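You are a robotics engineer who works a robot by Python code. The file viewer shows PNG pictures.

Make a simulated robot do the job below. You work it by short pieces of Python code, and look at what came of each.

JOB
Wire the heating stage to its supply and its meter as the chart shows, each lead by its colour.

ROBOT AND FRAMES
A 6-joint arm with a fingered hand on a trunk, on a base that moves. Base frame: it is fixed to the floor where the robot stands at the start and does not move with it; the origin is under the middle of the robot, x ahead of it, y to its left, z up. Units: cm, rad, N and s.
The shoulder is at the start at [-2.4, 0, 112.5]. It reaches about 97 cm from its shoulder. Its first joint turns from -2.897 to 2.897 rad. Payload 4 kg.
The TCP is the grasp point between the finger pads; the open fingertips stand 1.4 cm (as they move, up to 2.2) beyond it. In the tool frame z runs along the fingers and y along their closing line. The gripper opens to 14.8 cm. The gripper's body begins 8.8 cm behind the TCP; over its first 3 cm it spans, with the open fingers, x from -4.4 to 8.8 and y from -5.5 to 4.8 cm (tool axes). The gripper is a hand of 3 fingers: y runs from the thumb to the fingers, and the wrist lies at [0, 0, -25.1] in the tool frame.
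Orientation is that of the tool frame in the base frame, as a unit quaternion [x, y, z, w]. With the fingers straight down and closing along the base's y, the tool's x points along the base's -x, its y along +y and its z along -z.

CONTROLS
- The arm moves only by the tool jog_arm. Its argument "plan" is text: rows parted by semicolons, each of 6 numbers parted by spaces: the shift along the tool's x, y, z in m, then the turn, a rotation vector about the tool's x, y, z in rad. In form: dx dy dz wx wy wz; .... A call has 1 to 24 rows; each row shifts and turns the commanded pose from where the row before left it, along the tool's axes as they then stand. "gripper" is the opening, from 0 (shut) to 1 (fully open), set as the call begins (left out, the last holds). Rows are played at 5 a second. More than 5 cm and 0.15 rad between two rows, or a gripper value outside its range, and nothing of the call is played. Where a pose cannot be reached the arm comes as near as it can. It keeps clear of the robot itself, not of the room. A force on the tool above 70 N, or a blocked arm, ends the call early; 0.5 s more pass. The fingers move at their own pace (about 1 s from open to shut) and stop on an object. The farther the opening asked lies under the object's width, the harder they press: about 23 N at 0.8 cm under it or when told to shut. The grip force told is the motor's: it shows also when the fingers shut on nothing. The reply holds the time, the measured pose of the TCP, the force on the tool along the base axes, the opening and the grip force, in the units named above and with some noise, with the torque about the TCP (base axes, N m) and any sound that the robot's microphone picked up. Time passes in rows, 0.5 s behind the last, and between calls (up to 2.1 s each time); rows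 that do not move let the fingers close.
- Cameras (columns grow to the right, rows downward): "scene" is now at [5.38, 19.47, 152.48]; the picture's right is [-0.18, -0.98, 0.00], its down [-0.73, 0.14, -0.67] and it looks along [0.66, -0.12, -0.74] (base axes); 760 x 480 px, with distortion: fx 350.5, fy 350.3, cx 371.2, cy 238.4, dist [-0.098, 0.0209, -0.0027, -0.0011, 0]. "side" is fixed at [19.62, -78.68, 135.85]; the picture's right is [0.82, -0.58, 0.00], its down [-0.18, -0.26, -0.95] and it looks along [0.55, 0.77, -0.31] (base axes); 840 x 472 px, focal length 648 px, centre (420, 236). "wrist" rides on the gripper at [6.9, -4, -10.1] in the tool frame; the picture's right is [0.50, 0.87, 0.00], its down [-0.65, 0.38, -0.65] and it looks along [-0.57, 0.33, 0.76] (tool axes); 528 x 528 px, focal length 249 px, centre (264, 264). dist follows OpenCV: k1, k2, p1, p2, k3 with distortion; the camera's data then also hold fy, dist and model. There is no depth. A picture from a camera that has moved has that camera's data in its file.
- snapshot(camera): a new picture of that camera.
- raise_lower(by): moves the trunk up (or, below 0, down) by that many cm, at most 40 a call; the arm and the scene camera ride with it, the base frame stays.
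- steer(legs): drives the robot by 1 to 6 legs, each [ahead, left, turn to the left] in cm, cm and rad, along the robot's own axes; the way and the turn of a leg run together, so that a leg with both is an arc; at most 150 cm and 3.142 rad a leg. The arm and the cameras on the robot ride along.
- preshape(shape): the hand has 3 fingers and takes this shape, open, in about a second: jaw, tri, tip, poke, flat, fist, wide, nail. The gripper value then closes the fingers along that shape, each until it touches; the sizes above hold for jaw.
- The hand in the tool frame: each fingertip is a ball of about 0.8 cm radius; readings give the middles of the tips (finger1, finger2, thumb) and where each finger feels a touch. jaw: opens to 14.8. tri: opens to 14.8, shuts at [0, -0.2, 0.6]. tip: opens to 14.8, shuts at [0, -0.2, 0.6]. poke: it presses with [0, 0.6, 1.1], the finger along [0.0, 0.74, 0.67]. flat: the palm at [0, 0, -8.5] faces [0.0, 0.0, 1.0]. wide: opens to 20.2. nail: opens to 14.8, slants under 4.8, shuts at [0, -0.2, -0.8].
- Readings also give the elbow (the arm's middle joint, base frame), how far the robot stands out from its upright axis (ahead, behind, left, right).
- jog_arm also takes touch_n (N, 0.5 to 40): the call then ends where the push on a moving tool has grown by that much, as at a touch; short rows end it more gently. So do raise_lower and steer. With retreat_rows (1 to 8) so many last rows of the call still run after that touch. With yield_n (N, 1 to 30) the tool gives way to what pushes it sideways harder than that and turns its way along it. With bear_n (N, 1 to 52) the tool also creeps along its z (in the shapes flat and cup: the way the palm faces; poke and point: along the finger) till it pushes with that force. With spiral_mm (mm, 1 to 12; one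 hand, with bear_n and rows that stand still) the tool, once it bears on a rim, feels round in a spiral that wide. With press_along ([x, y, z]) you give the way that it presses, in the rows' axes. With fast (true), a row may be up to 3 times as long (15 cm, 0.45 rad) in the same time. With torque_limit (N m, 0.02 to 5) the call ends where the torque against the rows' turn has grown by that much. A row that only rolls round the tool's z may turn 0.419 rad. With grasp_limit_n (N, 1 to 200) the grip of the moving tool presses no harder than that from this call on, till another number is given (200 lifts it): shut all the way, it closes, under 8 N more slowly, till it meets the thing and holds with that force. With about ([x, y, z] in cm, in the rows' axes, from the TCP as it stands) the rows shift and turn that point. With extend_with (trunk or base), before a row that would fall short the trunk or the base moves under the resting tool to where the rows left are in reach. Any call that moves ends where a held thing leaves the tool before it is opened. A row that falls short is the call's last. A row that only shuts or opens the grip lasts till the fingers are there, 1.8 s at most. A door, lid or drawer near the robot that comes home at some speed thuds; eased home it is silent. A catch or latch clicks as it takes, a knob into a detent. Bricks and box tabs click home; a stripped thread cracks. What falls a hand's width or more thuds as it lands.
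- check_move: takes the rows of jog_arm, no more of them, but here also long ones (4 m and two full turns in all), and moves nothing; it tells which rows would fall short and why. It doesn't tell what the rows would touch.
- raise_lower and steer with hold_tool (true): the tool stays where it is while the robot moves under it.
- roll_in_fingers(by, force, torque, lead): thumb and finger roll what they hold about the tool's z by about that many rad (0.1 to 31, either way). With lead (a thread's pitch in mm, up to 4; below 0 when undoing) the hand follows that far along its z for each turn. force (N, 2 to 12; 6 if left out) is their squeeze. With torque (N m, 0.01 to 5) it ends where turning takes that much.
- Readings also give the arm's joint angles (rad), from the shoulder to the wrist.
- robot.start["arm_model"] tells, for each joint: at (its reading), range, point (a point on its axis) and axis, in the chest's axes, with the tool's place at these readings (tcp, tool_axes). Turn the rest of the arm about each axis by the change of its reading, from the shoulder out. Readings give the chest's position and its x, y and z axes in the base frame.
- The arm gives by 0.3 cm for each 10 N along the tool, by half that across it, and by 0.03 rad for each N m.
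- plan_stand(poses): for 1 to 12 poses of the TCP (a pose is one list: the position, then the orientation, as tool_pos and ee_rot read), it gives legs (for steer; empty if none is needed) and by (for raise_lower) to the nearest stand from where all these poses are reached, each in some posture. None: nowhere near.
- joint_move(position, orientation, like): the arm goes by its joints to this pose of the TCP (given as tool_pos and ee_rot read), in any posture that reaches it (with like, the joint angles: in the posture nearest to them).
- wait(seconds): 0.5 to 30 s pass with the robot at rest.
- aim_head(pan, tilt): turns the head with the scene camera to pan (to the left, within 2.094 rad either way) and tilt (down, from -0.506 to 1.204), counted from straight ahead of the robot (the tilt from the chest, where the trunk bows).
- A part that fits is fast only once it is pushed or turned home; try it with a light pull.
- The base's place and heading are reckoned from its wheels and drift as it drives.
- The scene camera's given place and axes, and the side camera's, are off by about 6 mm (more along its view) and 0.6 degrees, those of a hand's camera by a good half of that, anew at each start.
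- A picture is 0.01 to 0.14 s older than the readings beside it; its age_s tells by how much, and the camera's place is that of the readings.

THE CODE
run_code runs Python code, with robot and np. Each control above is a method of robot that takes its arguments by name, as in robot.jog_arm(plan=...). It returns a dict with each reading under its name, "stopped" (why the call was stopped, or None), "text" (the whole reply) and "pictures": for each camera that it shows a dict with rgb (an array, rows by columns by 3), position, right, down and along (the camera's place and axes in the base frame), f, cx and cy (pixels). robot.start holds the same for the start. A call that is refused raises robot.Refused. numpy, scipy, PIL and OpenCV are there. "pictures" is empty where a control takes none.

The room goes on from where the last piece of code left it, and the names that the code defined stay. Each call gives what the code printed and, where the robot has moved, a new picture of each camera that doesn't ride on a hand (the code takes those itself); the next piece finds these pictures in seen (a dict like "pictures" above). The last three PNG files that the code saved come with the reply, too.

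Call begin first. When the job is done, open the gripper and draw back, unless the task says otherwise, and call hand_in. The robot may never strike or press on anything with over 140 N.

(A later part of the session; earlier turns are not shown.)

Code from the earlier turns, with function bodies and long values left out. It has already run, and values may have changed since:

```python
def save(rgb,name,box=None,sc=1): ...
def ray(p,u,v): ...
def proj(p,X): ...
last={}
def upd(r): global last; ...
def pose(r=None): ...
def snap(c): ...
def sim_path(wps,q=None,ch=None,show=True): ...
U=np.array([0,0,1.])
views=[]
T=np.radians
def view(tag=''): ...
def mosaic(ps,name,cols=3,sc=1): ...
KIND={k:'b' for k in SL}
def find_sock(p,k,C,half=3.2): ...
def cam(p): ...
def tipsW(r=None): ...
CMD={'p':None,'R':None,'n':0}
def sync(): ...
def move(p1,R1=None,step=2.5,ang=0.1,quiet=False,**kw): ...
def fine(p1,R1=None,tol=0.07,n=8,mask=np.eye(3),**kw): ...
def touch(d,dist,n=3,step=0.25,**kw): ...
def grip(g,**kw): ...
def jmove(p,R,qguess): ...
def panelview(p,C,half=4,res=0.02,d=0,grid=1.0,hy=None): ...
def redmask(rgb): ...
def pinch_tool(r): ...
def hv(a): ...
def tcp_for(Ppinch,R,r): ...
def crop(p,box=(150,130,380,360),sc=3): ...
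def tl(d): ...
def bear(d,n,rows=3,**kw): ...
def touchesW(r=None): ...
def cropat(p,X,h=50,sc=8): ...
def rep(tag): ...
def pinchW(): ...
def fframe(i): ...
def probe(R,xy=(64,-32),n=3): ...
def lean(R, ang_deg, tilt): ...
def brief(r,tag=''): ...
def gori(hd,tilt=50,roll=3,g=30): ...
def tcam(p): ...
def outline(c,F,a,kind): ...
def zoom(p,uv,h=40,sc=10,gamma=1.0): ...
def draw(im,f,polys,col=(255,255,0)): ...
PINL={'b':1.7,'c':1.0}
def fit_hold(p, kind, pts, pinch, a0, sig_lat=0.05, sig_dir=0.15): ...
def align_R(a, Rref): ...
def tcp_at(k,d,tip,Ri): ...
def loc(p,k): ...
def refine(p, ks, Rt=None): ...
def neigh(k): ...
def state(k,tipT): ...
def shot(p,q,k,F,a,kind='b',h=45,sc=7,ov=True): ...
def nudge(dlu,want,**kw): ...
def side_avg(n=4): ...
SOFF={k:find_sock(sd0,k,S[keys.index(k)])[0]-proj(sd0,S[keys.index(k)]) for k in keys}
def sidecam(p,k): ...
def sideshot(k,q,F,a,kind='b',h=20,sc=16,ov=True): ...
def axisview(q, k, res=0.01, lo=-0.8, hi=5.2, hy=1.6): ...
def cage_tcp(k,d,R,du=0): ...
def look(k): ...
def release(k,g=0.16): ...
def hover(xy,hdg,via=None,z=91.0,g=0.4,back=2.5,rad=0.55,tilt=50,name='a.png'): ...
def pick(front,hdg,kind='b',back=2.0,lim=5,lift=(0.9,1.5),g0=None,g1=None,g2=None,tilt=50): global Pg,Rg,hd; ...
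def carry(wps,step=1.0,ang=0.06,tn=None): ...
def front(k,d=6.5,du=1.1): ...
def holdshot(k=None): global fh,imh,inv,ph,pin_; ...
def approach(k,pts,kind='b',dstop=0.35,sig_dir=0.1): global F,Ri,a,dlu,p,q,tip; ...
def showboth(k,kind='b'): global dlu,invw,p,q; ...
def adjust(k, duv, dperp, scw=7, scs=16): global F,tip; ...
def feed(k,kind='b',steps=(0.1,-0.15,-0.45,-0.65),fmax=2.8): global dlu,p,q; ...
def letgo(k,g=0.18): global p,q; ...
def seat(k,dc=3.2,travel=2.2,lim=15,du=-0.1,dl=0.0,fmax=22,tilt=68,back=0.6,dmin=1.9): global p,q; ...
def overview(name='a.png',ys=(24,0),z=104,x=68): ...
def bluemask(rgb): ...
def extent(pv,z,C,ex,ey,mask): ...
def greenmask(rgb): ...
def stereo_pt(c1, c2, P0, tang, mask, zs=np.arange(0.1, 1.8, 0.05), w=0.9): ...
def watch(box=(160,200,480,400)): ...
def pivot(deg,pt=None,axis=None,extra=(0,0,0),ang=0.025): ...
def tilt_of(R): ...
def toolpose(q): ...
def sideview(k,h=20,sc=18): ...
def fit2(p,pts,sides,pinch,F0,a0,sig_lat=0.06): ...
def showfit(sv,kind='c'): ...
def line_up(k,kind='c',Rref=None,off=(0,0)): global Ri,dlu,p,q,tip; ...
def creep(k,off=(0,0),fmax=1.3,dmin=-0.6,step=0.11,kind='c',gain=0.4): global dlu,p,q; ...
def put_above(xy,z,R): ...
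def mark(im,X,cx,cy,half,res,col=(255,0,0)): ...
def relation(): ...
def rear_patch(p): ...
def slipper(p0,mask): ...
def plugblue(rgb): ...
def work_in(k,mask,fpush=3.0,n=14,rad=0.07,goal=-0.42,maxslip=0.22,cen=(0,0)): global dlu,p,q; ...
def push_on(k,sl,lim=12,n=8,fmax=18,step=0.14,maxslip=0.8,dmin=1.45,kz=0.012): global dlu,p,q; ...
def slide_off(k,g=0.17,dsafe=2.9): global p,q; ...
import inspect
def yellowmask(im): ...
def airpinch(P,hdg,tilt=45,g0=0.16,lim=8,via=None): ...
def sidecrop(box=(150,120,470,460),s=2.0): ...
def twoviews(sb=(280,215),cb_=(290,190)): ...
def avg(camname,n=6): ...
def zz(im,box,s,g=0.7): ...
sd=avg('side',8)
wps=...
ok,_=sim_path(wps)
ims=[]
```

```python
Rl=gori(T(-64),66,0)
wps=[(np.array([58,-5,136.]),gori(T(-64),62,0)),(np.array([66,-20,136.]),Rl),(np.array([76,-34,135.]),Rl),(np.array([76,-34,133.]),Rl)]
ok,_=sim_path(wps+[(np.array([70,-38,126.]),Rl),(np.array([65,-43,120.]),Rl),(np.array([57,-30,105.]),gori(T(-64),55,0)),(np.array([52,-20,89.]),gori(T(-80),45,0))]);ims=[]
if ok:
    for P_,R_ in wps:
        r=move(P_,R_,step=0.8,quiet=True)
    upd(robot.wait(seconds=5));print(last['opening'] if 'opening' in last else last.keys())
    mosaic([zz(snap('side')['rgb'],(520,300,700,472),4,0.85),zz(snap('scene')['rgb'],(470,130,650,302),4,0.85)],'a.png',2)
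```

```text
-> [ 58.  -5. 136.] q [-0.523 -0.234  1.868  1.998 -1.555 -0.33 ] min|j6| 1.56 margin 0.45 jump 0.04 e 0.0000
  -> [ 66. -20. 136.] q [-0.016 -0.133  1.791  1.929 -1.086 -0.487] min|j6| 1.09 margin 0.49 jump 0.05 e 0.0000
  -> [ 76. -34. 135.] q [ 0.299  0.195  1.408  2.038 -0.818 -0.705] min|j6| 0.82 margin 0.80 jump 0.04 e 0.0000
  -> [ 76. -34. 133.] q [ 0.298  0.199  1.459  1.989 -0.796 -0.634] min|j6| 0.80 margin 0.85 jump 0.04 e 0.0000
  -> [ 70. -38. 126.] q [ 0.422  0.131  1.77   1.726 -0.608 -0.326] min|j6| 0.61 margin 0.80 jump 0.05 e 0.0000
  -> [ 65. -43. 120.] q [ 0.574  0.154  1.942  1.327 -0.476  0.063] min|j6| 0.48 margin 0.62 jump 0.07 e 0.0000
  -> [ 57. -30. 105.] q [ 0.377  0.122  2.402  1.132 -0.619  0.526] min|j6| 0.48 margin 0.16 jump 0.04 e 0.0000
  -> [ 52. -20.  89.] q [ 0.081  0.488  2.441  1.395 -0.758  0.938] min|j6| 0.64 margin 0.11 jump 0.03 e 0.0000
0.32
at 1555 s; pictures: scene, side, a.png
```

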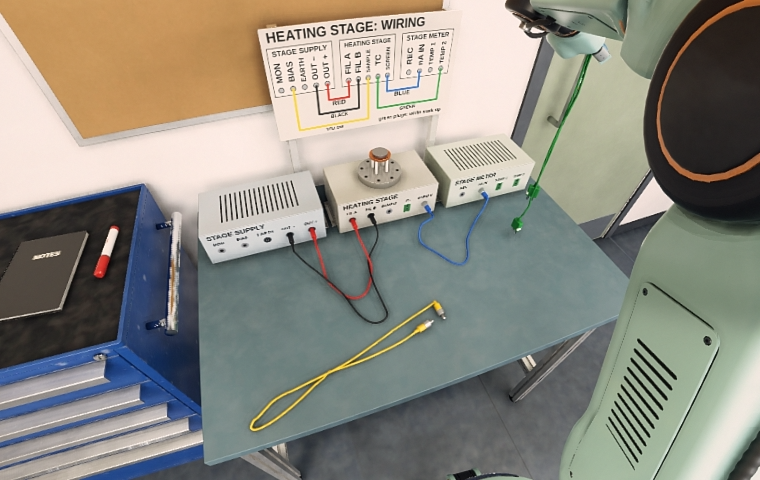

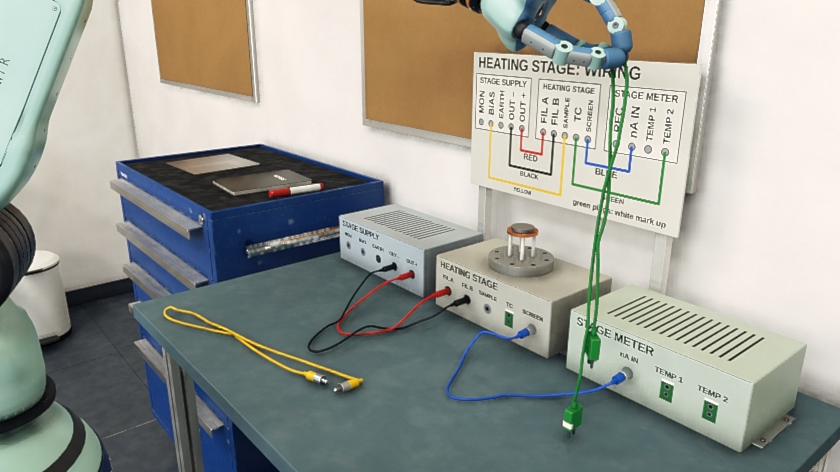

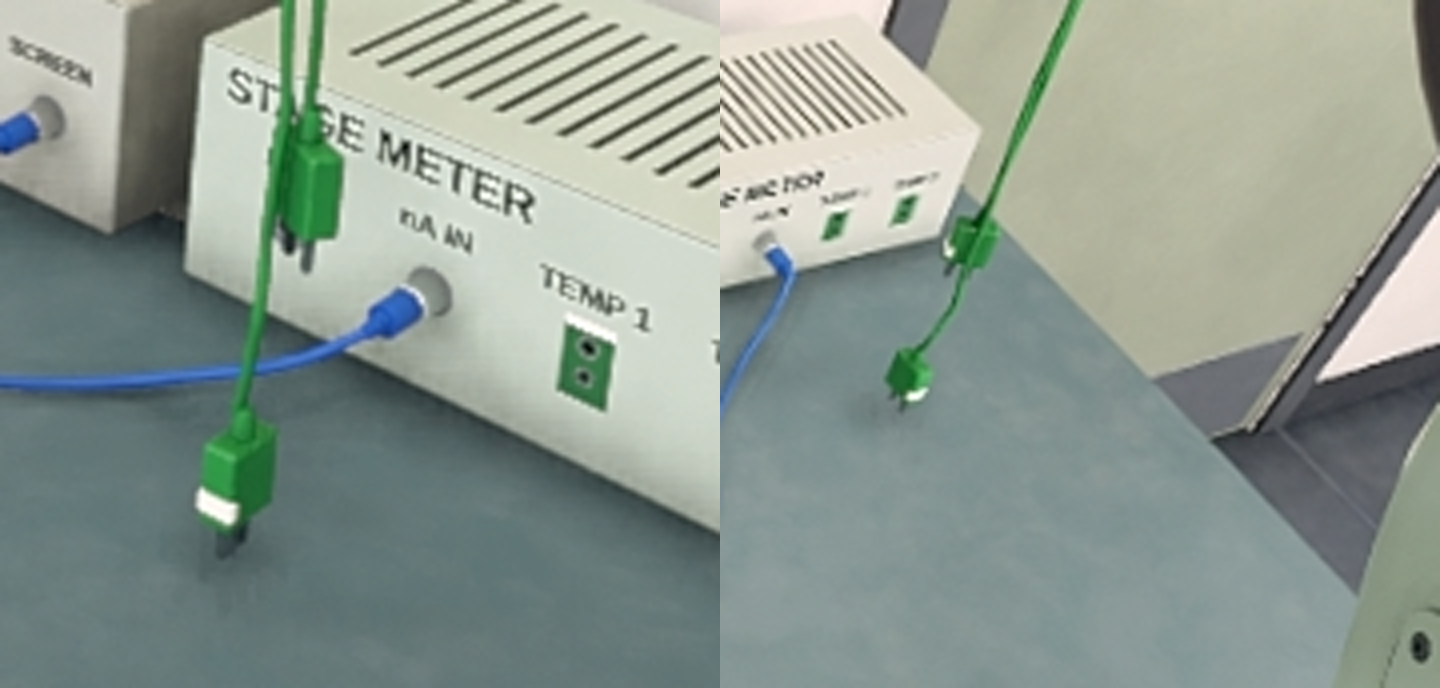

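```python
def gv(sb=(500,320),cb_=(470,160)):
    return [zz(snap('side')['rgb'],(sb[0],sb[1],sb[0]+150,sb[1]+150),3.2,0.85),zz(snap('scene')['rgb'],(cb_[0],cb_[1],cb_[0]+110,cb_[1]+110),480/110,0.85)]
ims=[]
move(np.array([76,-34,131.6]),step=0.5,quiet=True);ims+=gv()
move(np.array([74.5,-30,131.]),step=0.6,quiet=True);ims+=gv()
move(np.array([73.5,-28,127.5]),step=0.5,quiet=True);ims+=gv()
mosaic([ims[0],ims[2],ims[4],ims[1],ims[3],ims[5]],'a.png',3)
```

```text
at 1563 s; pictures: scene, side, a.png
```

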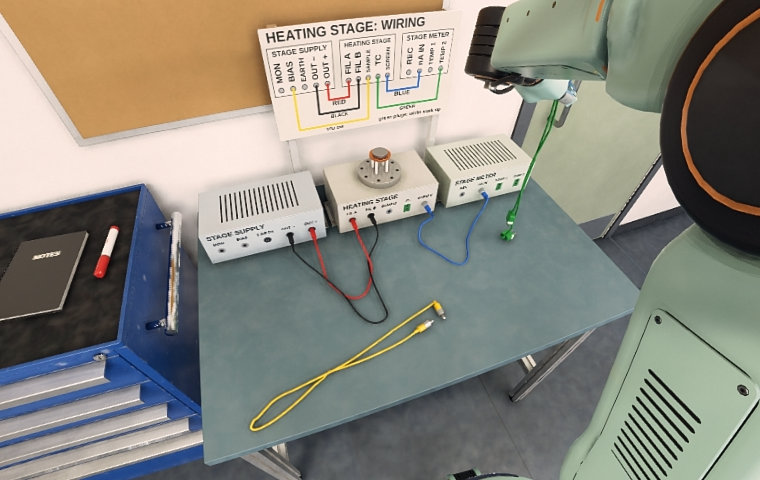

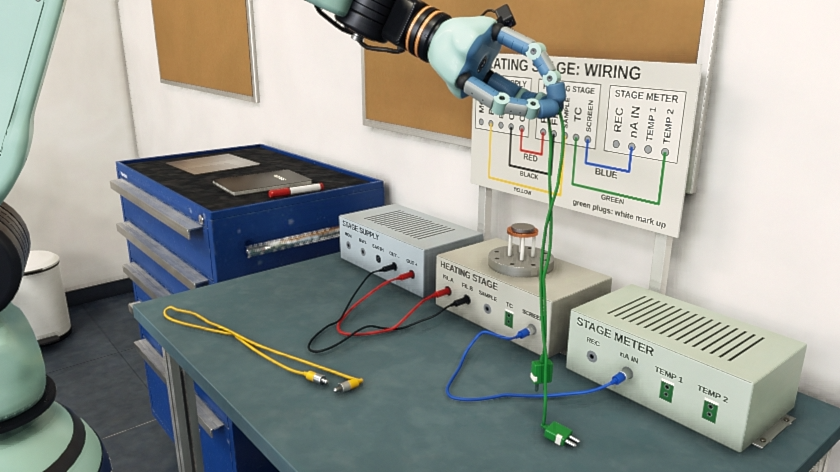

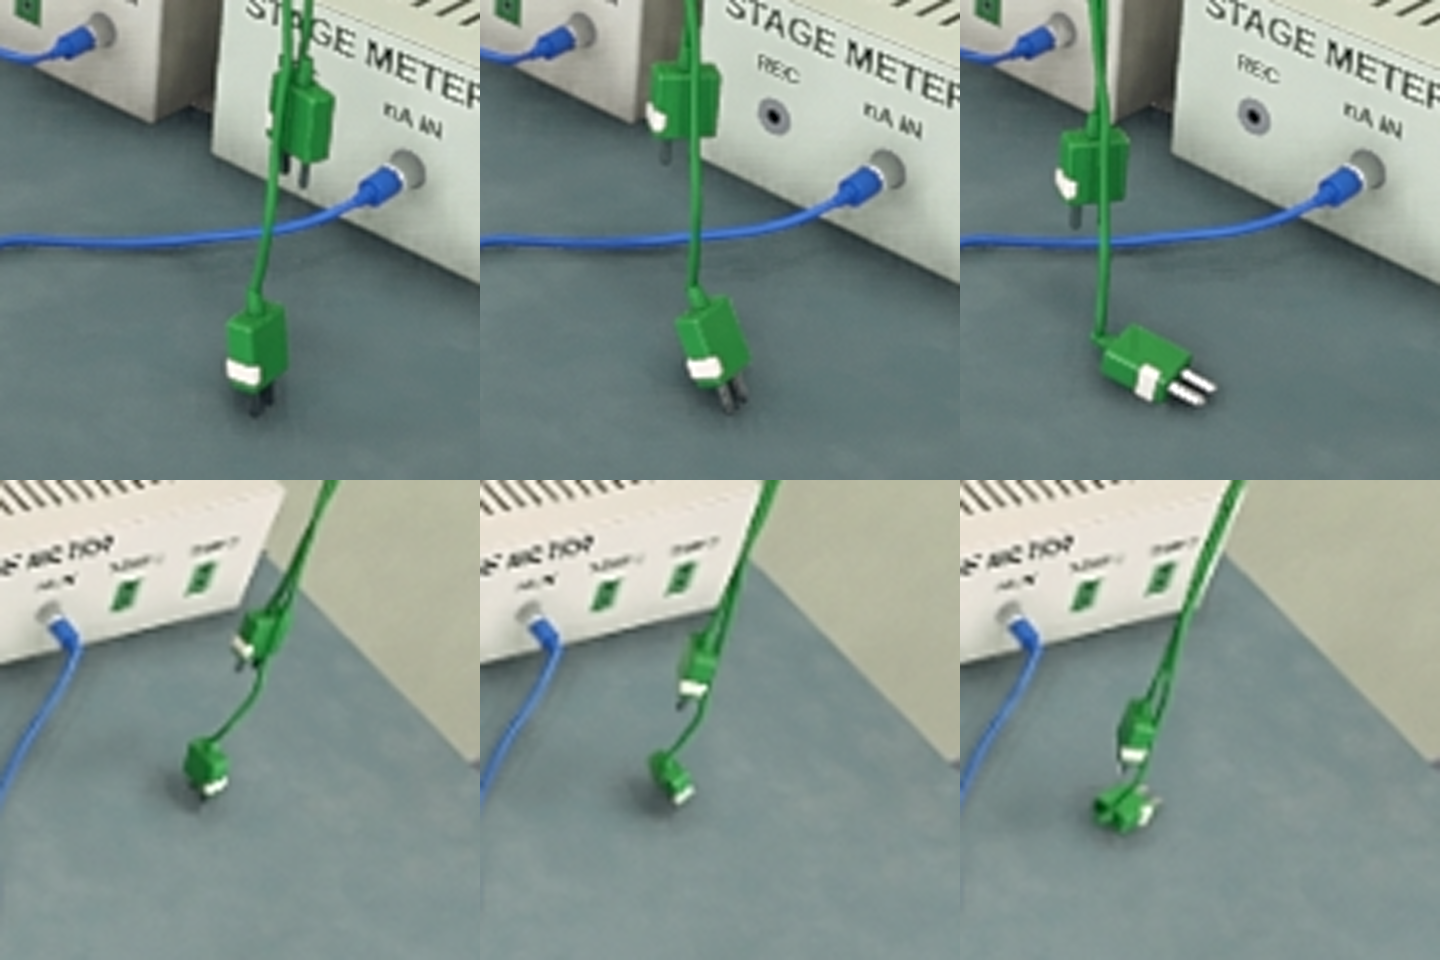

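```python
ok,_=sim_path([(np.array([63,-36,124.5]),Rl)])
move(np.array([63,-36,124.5]),step=0.7,quiet=True);upd(robot.wait(seconds=4))
mosaic(gv((440,322),(490,190)),'a.png',2,1.5)
```

```text
-> [ 63.  -36.  124.5] q [ 0.448 -0.031  2.031  1.572 -0.576 -0.152] min|j6| 0.58 margin 0.53 jump 0.04 e 0.0000
at 1572 s; pictures: scene, side, a.png
```

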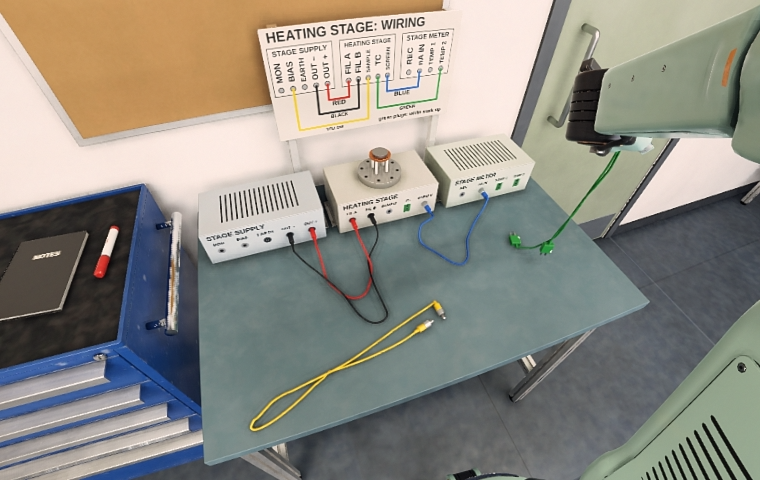

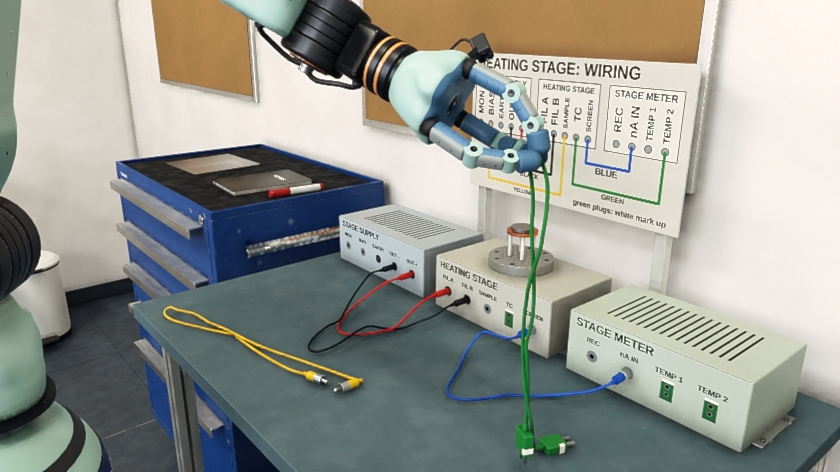

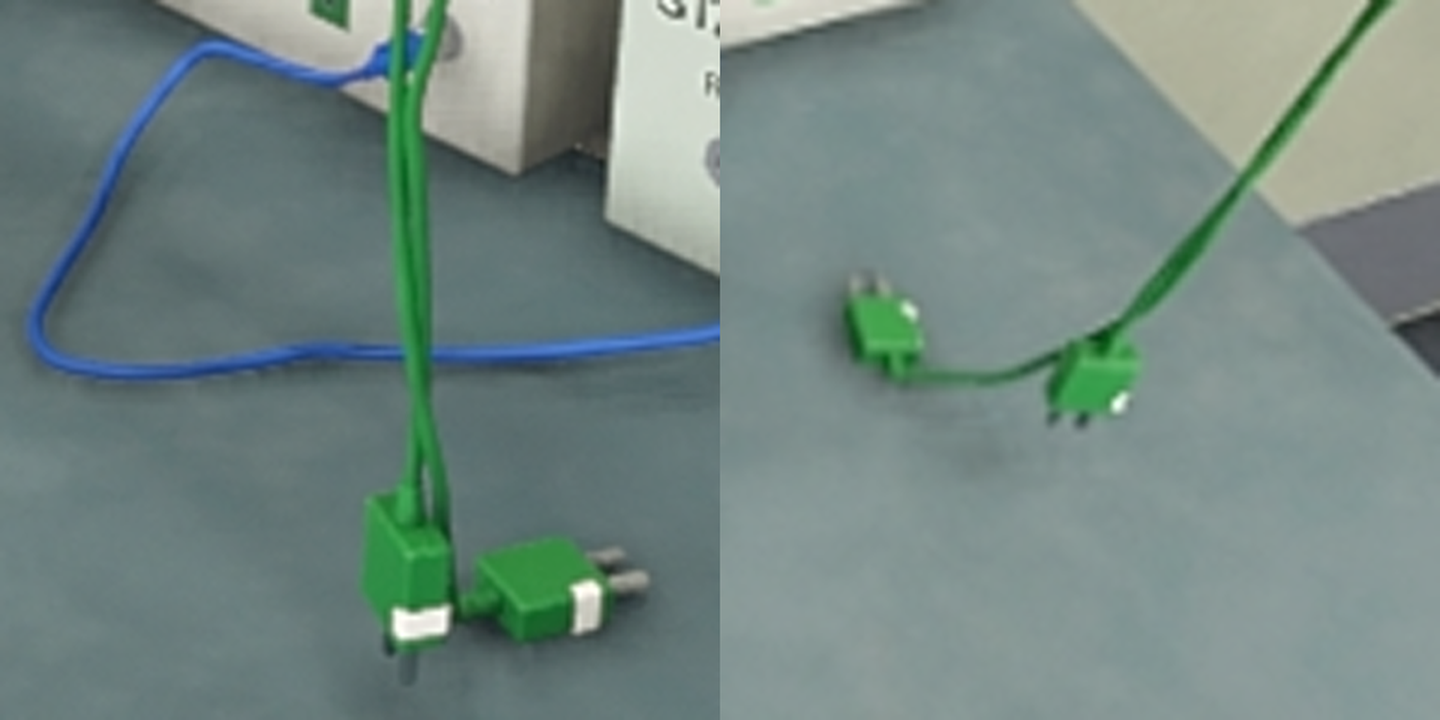

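```python
ims=[]
move(np.array([63,-36,122.9]),step=0.5,quiet=True);ims+=gv((440,322),(490,190))
move(np.array([58.5,-34,122.2]),step=0.6,quiet=True);ims+=gv((440,322),(490,190))
move(np.array([56,-33,118.3]),step=0.5,quiet=True);ims+=gv((440,322),(490,190))
mosaic([ims[0],ims[2],ims[4],ims[1],ims[3],ims[5]],'a.png',3)
```

```text
at 1579 s; pictures: scene, side, a.png
```

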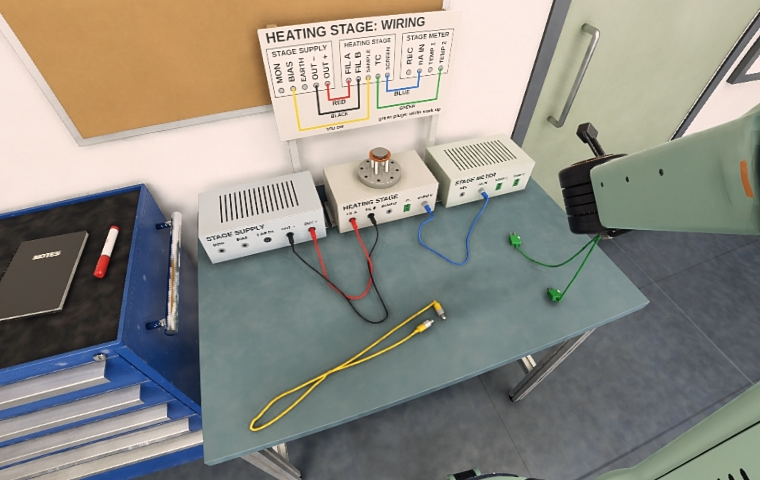

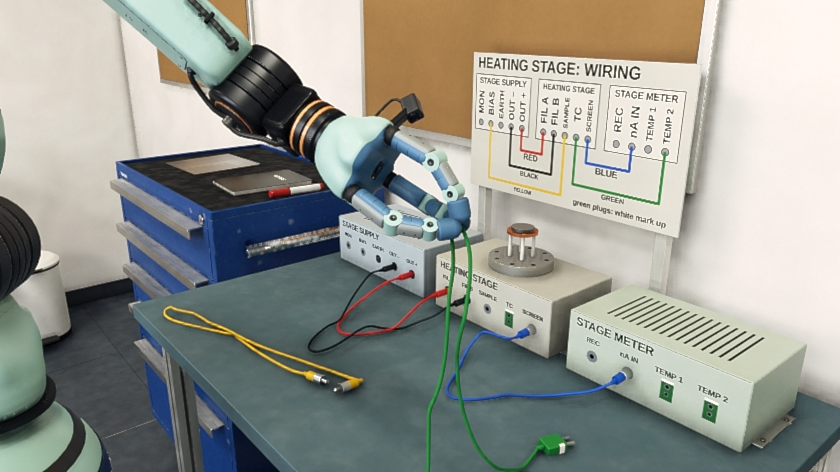

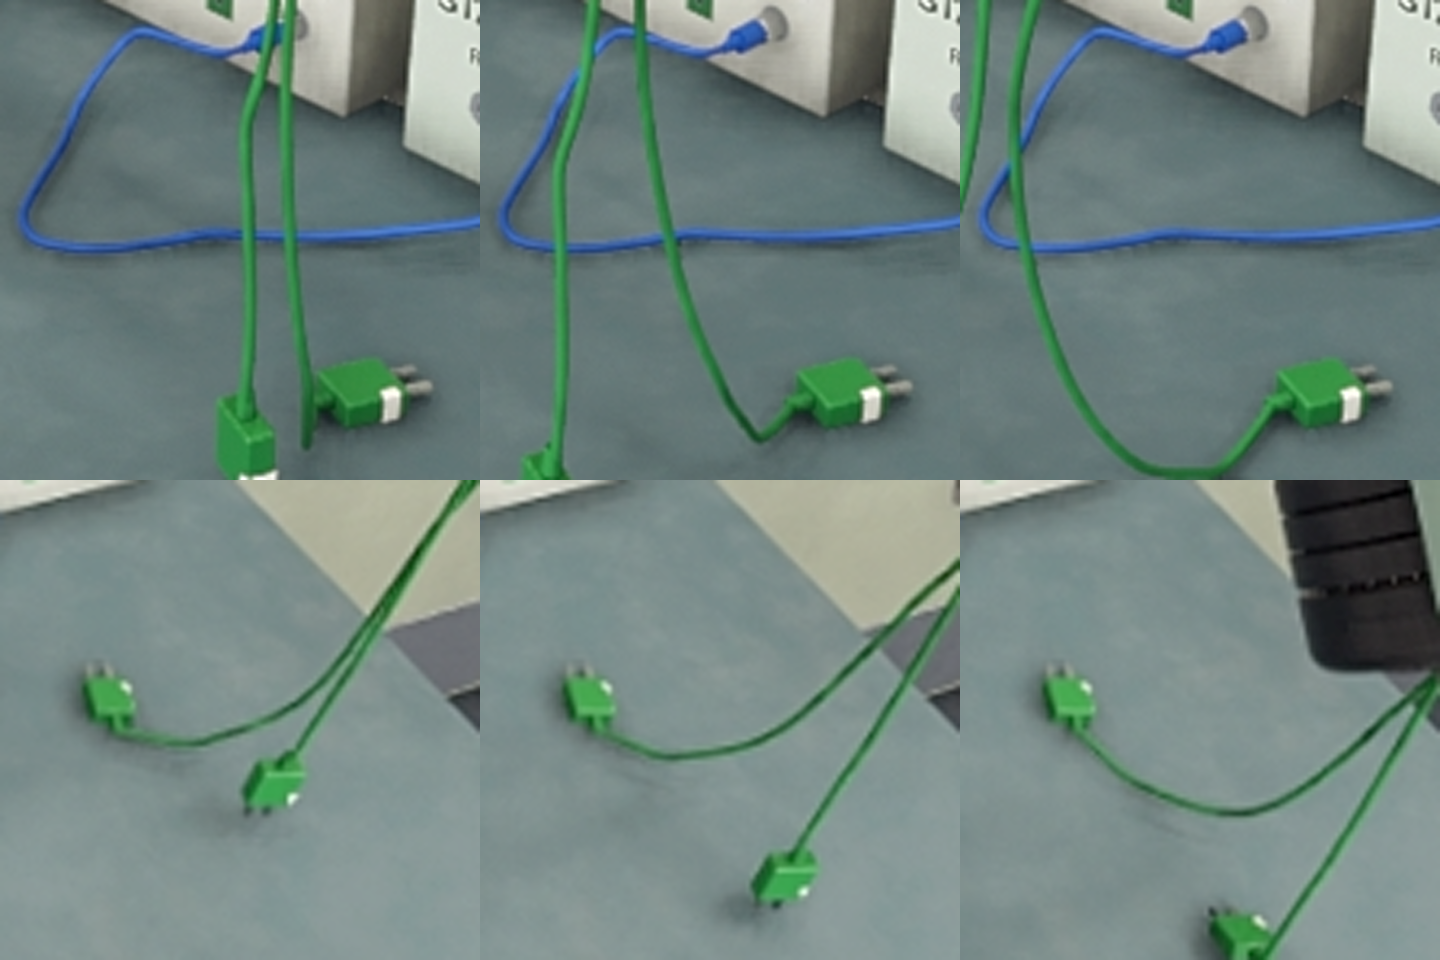

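```python
wps=[(np.array([54,-22,114.]),gori(T(-72),60,0)),(np.array([53.5,-13,104.]),gori(T(-80),52,0)),(np.array([53,-9,94.]),gori(T(-84),46,0)),(np.array([53,-9,88.2]),gori(T(-84),44,0))]
ok,_=sim_path(wps)
if ok:
    for P_,R_ in wps:
        r=move(P_,R_,step=0.8,ang=0.05,quiet=True)
    grip(0.2,grasp_limit_n=200);sync()
    move(CMD['p']+U*6,step=0.8,quiet=True)
```

```text
-> [ 54. -22. 114.] q [ 0.05  -0.125  2.414  1.696 -0.948  0.19 ] min|j6| 0.65 margin 0.15 jump 0.06 e 0.0000
  -> [ 53.5 -13.  104. ] q [-0.203  0.125  2.384  1.933 -1.035  0.453] min|j6| 0.97 margin 0.15 jump 0.03 e 0.0000
  -> [53. -9. 94.] q [-0.261  0.376  2.355  1.95  -0.911  0.699] min|j6| 0.91 margin 0.18 jump 0.03 e 0.0000
  -> [53.  -9.  88.2] q [-0.238  0.529  2.34   1.831 -0.827  0.86 ] min|j6| 0.83 margin 0.21 jump 0.04 e 0.0000
grip p [53.0, -9.17, 88.18] F [0.1, 0.0, -0.5] op 2.91 ff 0.0  {'mean force': [0.37, 0.09, -0.19]}
   tips [[1.97, 1.14, 0.63], [-2.01, 1.15, 0.64], [0.03, -2.34, 0.58]]
at 1594 s; pictures: scene, side
```

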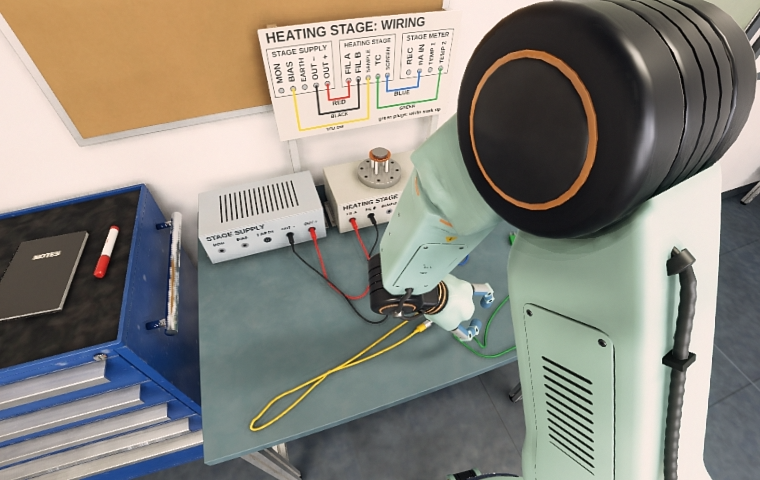

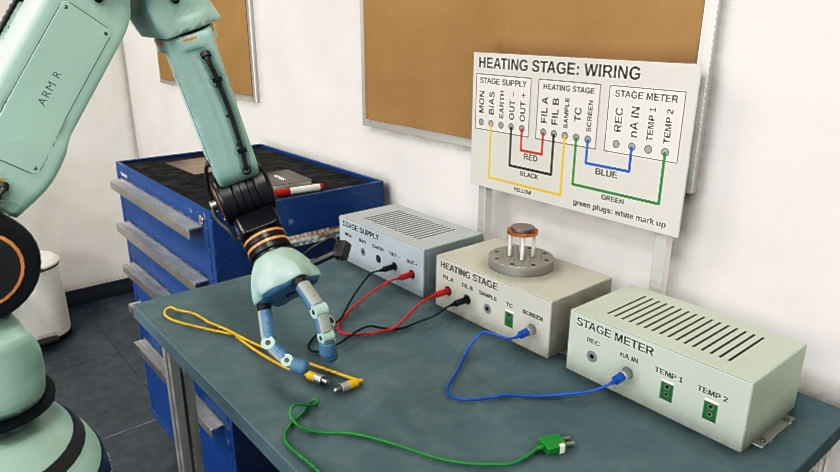

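```python
ca=hover((73,-33),-15,z=91.5,back=2.0,rad=1.25,g=0.55,tilt=52,via=[(np.array([60,-18,98.]),gori(T(-60),50,2)),(np.array([68,-28,98.]),gori(T(-30),52,2))])
pa=views[-1];save(zz(pa['rgb'],(170,150,350,330),5,0.85),'b.png')
```

```text
-> [ 60. -18.  98.] q [ 0.053  0.262  2.427  1.247 -0.721  0.697] min|j6| 0.72 margin 0.14 jump 0.10 e 0.0000
  -> [ 68. -28.  98.] q [ 0.518  0.376  2.252 -0.111 -0.515  1.229] min|j6| 0.51 margin 0.14 jump 0.17 e 0.0000
  -> [ 71.068 -32.482  95.5  ] q [ 0.69   0.544  2.037 -0.824 -0.583  1.618] min|j6| 0.52 margin 0.35 jump 0.16 e 0.0000
  -> [ 71.068 -32.482  91.5  ] q [ 0.683  0.638  2.025 -0.731 -0.64   1.512] min|j6| 0.60 margin 0.53 jump 0.04 e 0.0000
 p [71.02, -32.34, 91.44] F [-0.6, -0.6, 0.4] op 8.07 ff 0.0
at 1600 s; pictures: scene, side, a.png, b.png
```

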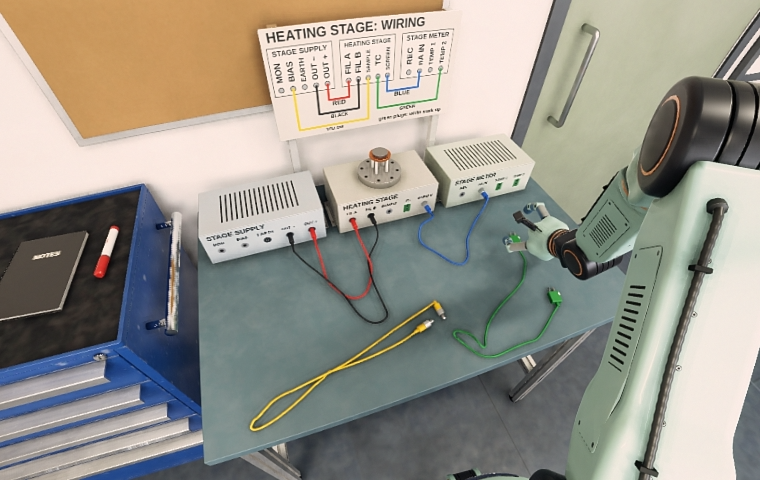

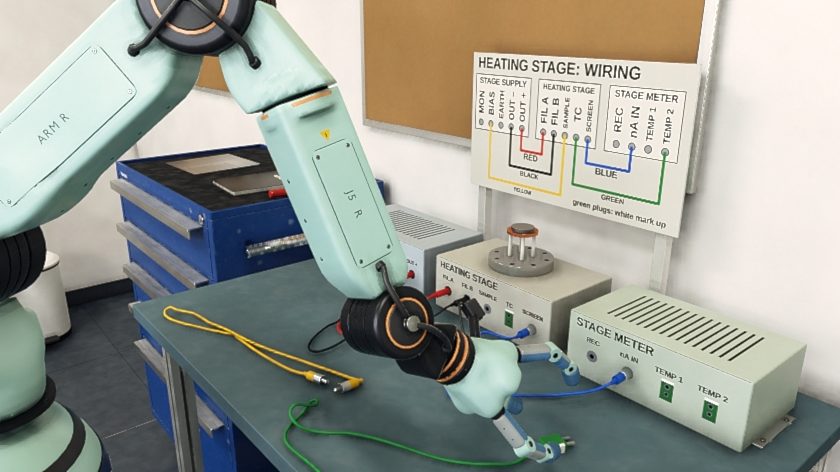

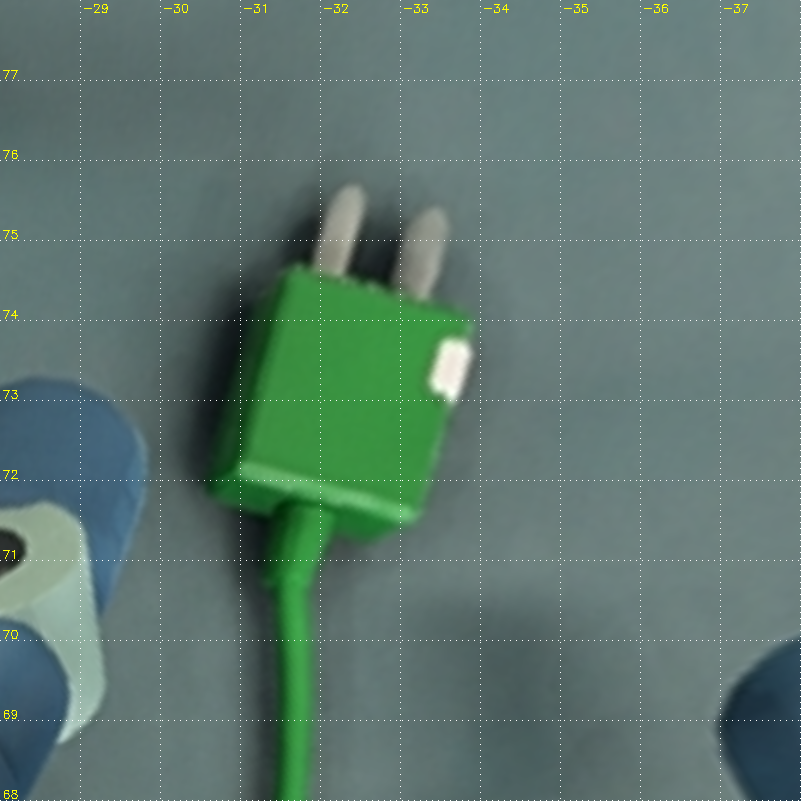

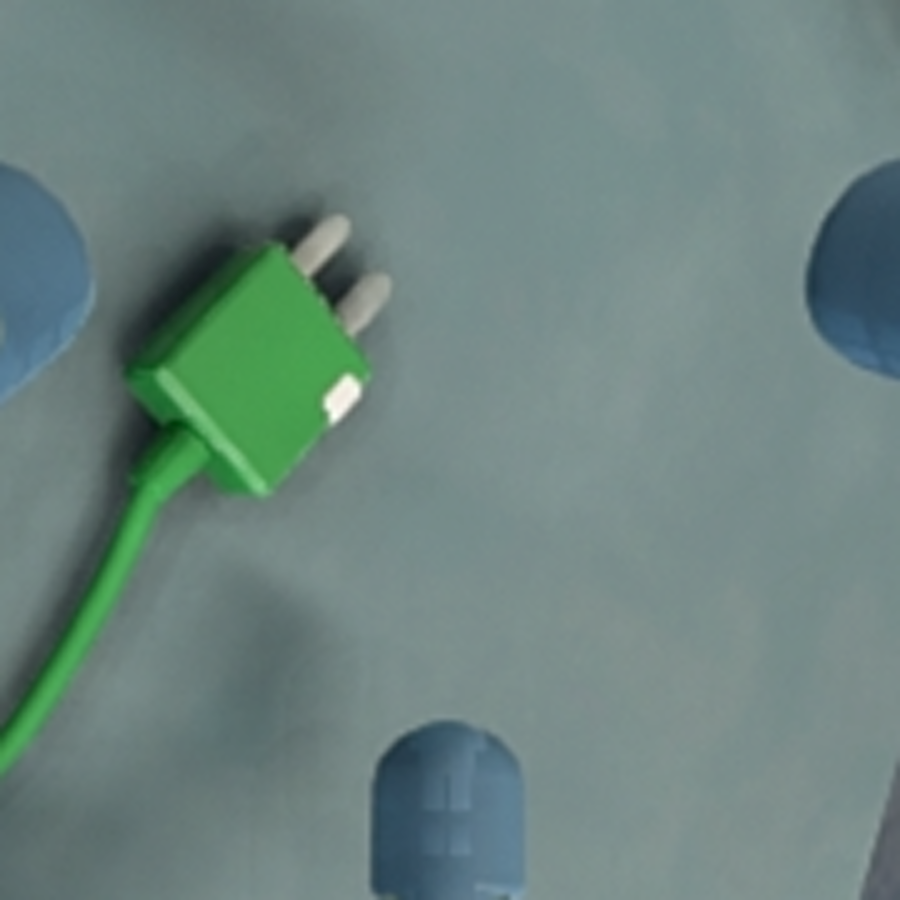

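```python
grip(0.2);sync()
pf=view('fing');save(pf['rgb'],'a.png',None,2)
print(last['fingertips'])
sd=avg('side',4);u=proj(sd,pose()[0]-pose()[1][:,2]*4);save(zz(sd['rgb'],(int(u[0])-70,int(u[1])-70,int(u[0])+70,min(472,int(u[1])+70)),6,0.8),'b.png')
```

```text
grip p [71.0, -32.34, 91.48] F [-1.3, 1.0, 0.7] op 2.84 ff 0.0  {'mean force': [0.01, 0.06, -0.07]}
   tips [[1.99, 1.19, 0.6], [-1.96, 1.2, 0.61], [-0.01, -2.29, 0.65]]
[[1.99, 1.19, 0.6], [-1.96, 1.2, 0.61], [-0.01, -2.29, 0.65]]
at 1602 s; pictures: scene, side, a.png, b.png
```

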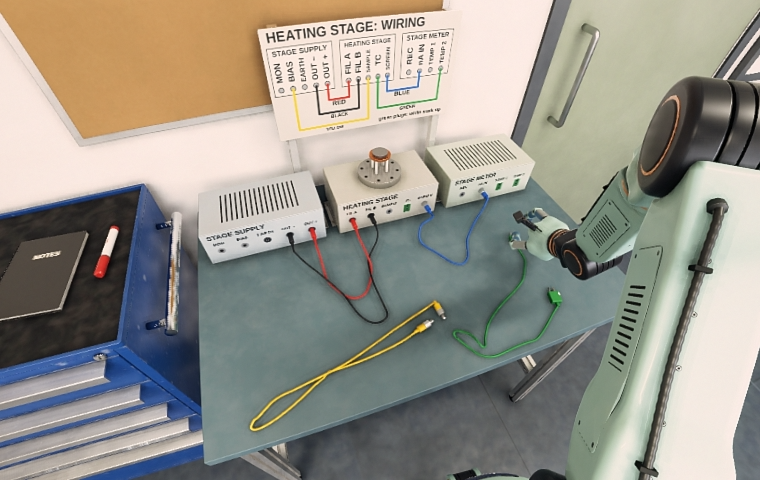

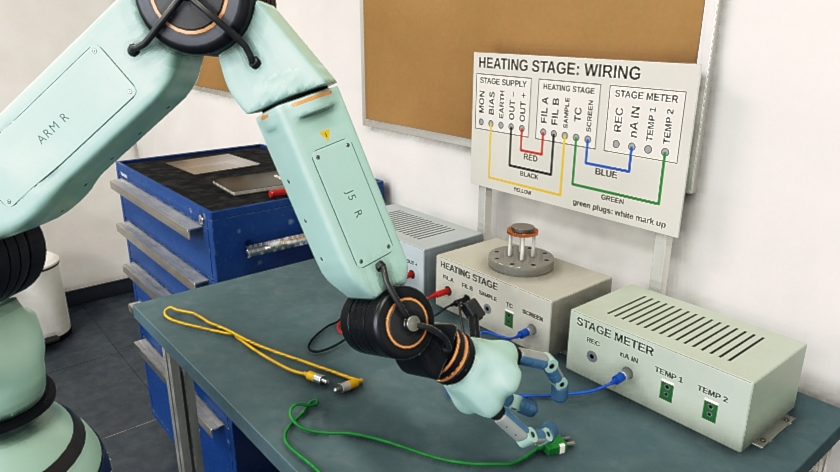

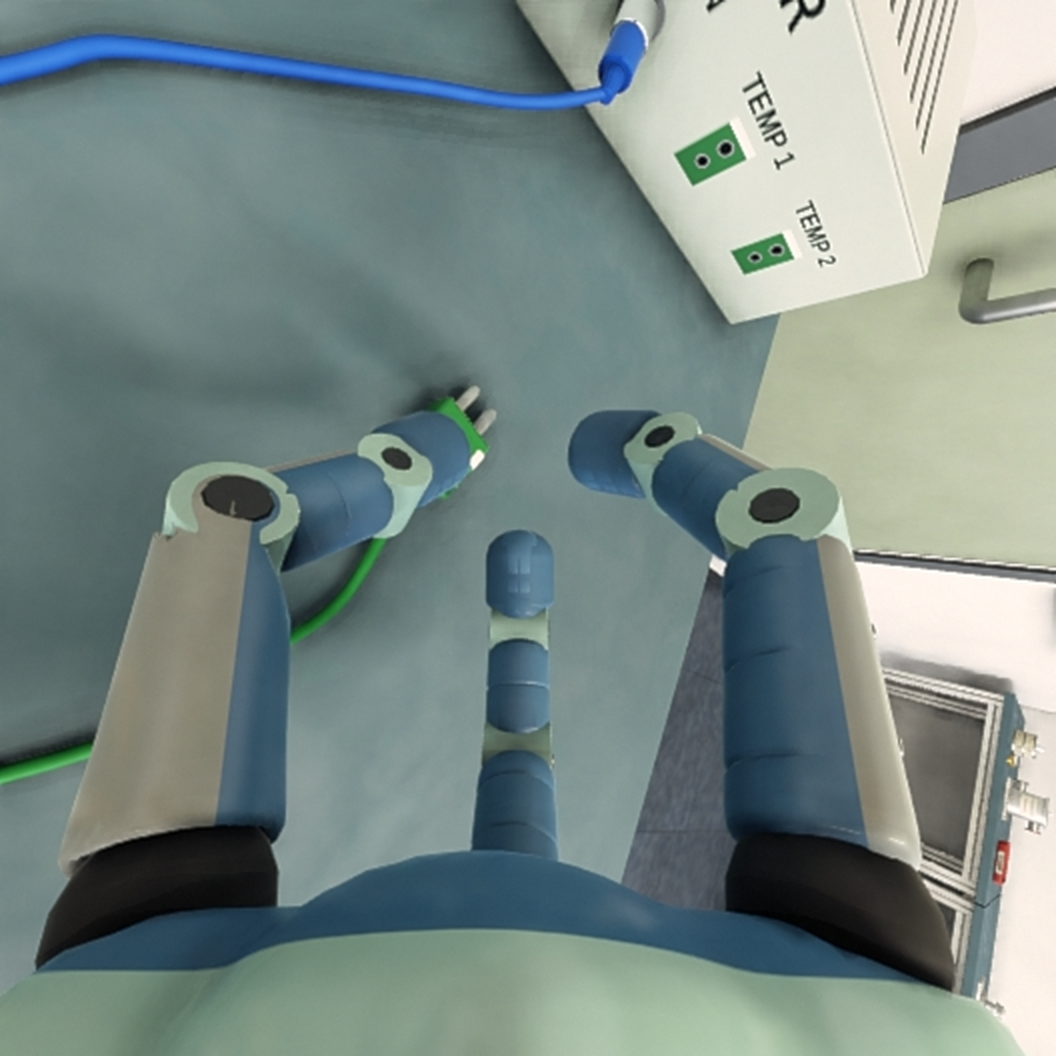

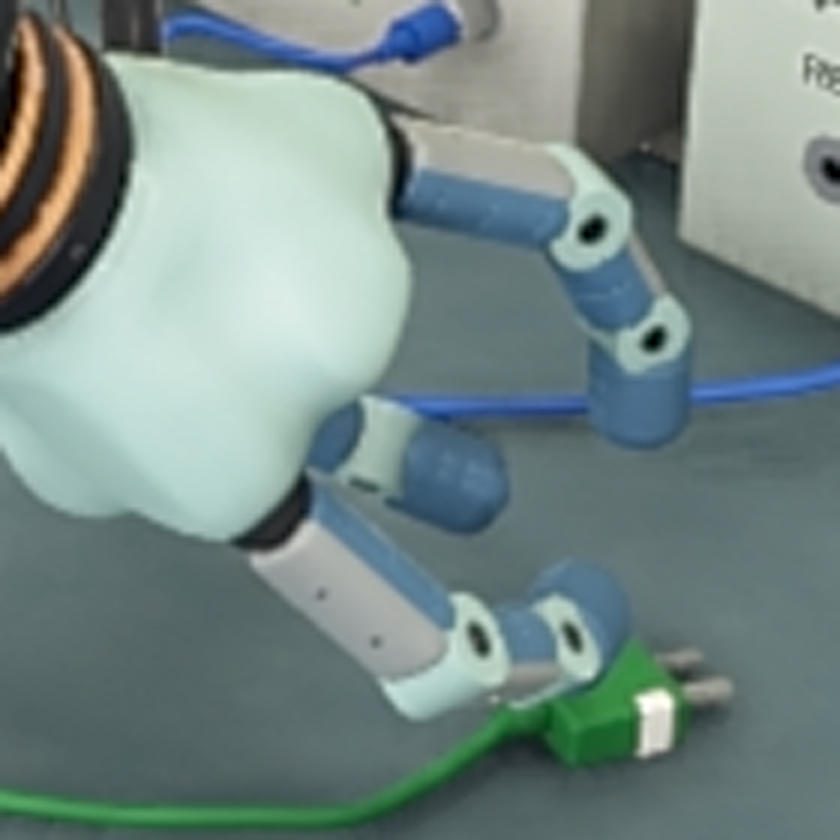

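```python
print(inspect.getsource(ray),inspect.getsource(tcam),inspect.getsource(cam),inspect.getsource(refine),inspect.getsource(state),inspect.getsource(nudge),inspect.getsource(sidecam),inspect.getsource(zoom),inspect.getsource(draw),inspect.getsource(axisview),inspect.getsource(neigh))
c=tcam(pf)
for nm,ang,sgn,pts in [('thumb',-90,1,[(396,458),(238,498)]),('f1',30,-1,[(659,436),(774,505)])]:
    e=np.array([np.cos(T(ang)),np.sin(T(ang)),0]);n_=np.cross([0,0,1.],e)*sgn
    for uv in pts:
        o=ray(c,np.array(uv)/2-0.25)
        d=o[1] if isinstance(o,tuple) else o
        for off in (0.75,0.9):
            t=(off-c['position']@n_)/(d@n_);X=c['position']+t*d;print(nm,off,'r %.2f z %.2f'%(X@e,X[2]))
```

```text
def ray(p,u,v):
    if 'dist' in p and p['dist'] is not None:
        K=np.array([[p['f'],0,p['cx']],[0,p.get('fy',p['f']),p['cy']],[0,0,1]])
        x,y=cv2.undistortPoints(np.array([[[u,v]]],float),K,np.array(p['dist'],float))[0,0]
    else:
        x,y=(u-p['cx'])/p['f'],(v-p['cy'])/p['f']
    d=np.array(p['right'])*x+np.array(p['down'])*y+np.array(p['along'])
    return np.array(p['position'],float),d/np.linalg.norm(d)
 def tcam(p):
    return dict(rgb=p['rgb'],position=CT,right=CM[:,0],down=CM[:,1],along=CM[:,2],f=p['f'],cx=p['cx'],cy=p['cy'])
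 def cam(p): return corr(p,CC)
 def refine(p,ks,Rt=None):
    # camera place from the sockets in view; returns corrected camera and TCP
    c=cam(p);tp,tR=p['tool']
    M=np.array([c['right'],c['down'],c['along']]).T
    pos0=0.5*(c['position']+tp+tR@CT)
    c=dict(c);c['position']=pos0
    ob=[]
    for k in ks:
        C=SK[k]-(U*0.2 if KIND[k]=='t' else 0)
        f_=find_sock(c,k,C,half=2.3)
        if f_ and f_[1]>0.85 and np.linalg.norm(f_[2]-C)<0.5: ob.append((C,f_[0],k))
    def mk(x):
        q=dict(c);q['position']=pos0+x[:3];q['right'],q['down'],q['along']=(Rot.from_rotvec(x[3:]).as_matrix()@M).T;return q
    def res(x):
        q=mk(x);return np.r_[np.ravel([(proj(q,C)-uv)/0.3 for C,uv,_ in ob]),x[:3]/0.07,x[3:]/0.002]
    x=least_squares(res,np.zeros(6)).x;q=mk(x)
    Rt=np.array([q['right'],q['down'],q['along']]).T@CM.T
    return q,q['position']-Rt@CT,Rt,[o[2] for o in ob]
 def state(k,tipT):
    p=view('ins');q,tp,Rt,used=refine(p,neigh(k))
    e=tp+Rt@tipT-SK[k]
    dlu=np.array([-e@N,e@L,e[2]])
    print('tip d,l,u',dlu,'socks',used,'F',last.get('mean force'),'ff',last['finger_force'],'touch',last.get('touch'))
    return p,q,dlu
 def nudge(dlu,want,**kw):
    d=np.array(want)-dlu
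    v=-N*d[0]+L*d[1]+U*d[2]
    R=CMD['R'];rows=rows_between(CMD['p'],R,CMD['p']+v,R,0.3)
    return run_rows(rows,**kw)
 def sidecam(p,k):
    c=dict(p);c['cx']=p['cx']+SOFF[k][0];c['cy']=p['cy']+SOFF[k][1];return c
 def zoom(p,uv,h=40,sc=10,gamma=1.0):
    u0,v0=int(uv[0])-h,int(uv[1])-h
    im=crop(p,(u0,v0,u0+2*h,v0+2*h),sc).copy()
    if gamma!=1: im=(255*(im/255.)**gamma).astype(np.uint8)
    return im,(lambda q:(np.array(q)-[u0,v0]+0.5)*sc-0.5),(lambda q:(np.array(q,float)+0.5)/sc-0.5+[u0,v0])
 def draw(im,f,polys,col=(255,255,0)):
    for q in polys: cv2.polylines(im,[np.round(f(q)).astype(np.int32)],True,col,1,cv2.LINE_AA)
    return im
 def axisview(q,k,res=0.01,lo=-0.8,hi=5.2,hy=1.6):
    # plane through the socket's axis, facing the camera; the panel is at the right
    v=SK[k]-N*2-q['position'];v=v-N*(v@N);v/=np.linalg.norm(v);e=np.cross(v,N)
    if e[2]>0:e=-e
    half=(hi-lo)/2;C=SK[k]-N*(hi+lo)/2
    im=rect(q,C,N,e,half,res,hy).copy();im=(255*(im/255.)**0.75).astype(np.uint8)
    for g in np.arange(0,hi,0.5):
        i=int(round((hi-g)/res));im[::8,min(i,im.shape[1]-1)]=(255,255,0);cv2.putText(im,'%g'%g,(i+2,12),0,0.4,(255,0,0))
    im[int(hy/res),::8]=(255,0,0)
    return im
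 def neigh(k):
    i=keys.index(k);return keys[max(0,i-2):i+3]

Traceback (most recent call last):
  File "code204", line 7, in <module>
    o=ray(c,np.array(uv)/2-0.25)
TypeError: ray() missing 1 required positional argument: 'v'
at 1602 s; pictures: none, as the robot has not moved
```

```python
for nm,ang,sgn,pts in [('thumb',-90,1,[(396,458),(238,498)]),('f1',30,-1,[(659,436),(774,505)])]:
    e=np.array([np.cos(T(ang)),np.sin(T(ang)),0]);n_=np.cross([0,0,1.],e)*sgn
    for uv in pts:
        o,d=ray(c,*(np.array(uv)/2-0.25))
        for off in (0.75,0.9):
            t=(off-c['position']@n_)/(d@n_);X=c['position']+t*d;print(nm,off,'r %.2f z %.2f'%(X@e,X[2]))
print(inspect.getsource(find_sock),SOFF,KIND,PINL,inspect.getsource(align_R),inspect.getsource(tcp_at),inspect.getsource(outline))
```

```text
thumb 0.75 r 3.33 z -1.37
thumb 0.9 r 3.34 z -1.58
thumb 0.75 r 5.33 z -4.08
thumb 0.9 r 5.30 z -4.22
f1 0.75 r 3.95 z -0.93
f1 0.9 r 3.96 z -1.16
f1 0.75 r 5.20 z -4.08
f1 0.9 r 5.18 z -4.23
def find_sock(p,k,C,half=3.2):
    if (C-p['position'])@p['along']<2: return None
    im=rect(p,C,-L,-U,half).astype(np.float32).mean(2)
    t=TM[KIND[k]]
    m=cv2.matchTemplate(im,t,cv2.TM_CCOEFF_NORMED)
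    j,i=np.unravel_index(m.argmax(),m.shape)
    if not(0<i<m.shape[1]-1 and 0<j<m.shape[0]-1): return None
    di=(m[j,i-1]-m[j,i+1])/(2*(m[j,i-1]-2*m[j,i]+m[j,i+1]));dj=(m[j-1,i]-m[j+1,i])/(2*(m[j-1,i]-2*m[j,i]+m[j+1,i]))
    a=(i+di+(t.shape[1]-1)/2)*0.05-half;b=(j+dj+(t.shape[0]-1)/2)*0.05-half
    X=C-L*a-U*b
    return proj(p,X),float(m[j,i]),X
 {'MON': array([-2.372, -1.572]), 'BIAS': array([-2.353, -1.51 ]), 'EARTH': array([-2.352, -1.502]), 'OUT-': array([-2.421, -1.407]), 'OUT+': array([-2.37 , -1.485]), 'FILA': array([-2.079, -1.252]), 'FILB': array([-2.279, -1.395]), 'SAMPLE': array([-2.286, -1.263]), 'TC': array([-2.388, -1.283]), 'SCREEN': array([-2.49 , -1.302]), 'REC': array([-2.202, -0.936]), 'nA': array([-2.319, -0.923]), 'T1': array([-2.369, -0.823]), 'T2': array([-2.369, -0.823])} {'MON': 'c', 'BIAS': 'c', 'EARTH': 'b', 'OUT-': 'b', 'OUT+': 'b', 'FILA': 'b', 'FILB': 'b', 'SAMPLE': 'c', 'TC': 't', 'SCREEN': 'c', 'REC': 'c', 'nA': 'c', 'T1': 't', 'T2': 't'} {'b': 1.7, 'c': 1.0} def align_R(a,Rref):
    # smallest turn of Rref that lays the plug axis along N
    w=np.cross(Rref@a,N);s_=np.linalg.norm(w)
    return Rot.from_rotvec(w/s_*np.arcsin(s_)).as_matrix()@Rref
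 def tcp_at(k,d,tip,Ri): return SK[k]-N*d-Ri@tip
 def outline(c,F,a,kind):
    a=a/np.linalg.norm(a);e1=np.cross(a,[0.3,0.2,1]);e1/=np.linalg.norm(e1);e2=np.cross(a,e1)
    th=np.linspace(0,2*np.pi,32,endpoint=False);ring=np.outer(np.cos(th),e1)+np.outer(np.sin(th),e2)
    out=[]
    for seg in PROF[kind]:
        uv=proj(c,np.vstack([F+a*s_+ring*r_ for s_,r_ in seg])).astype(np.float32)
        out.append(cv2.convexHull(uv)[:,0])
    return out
at 1602 s; pictures: none, as the robot has not moved
```

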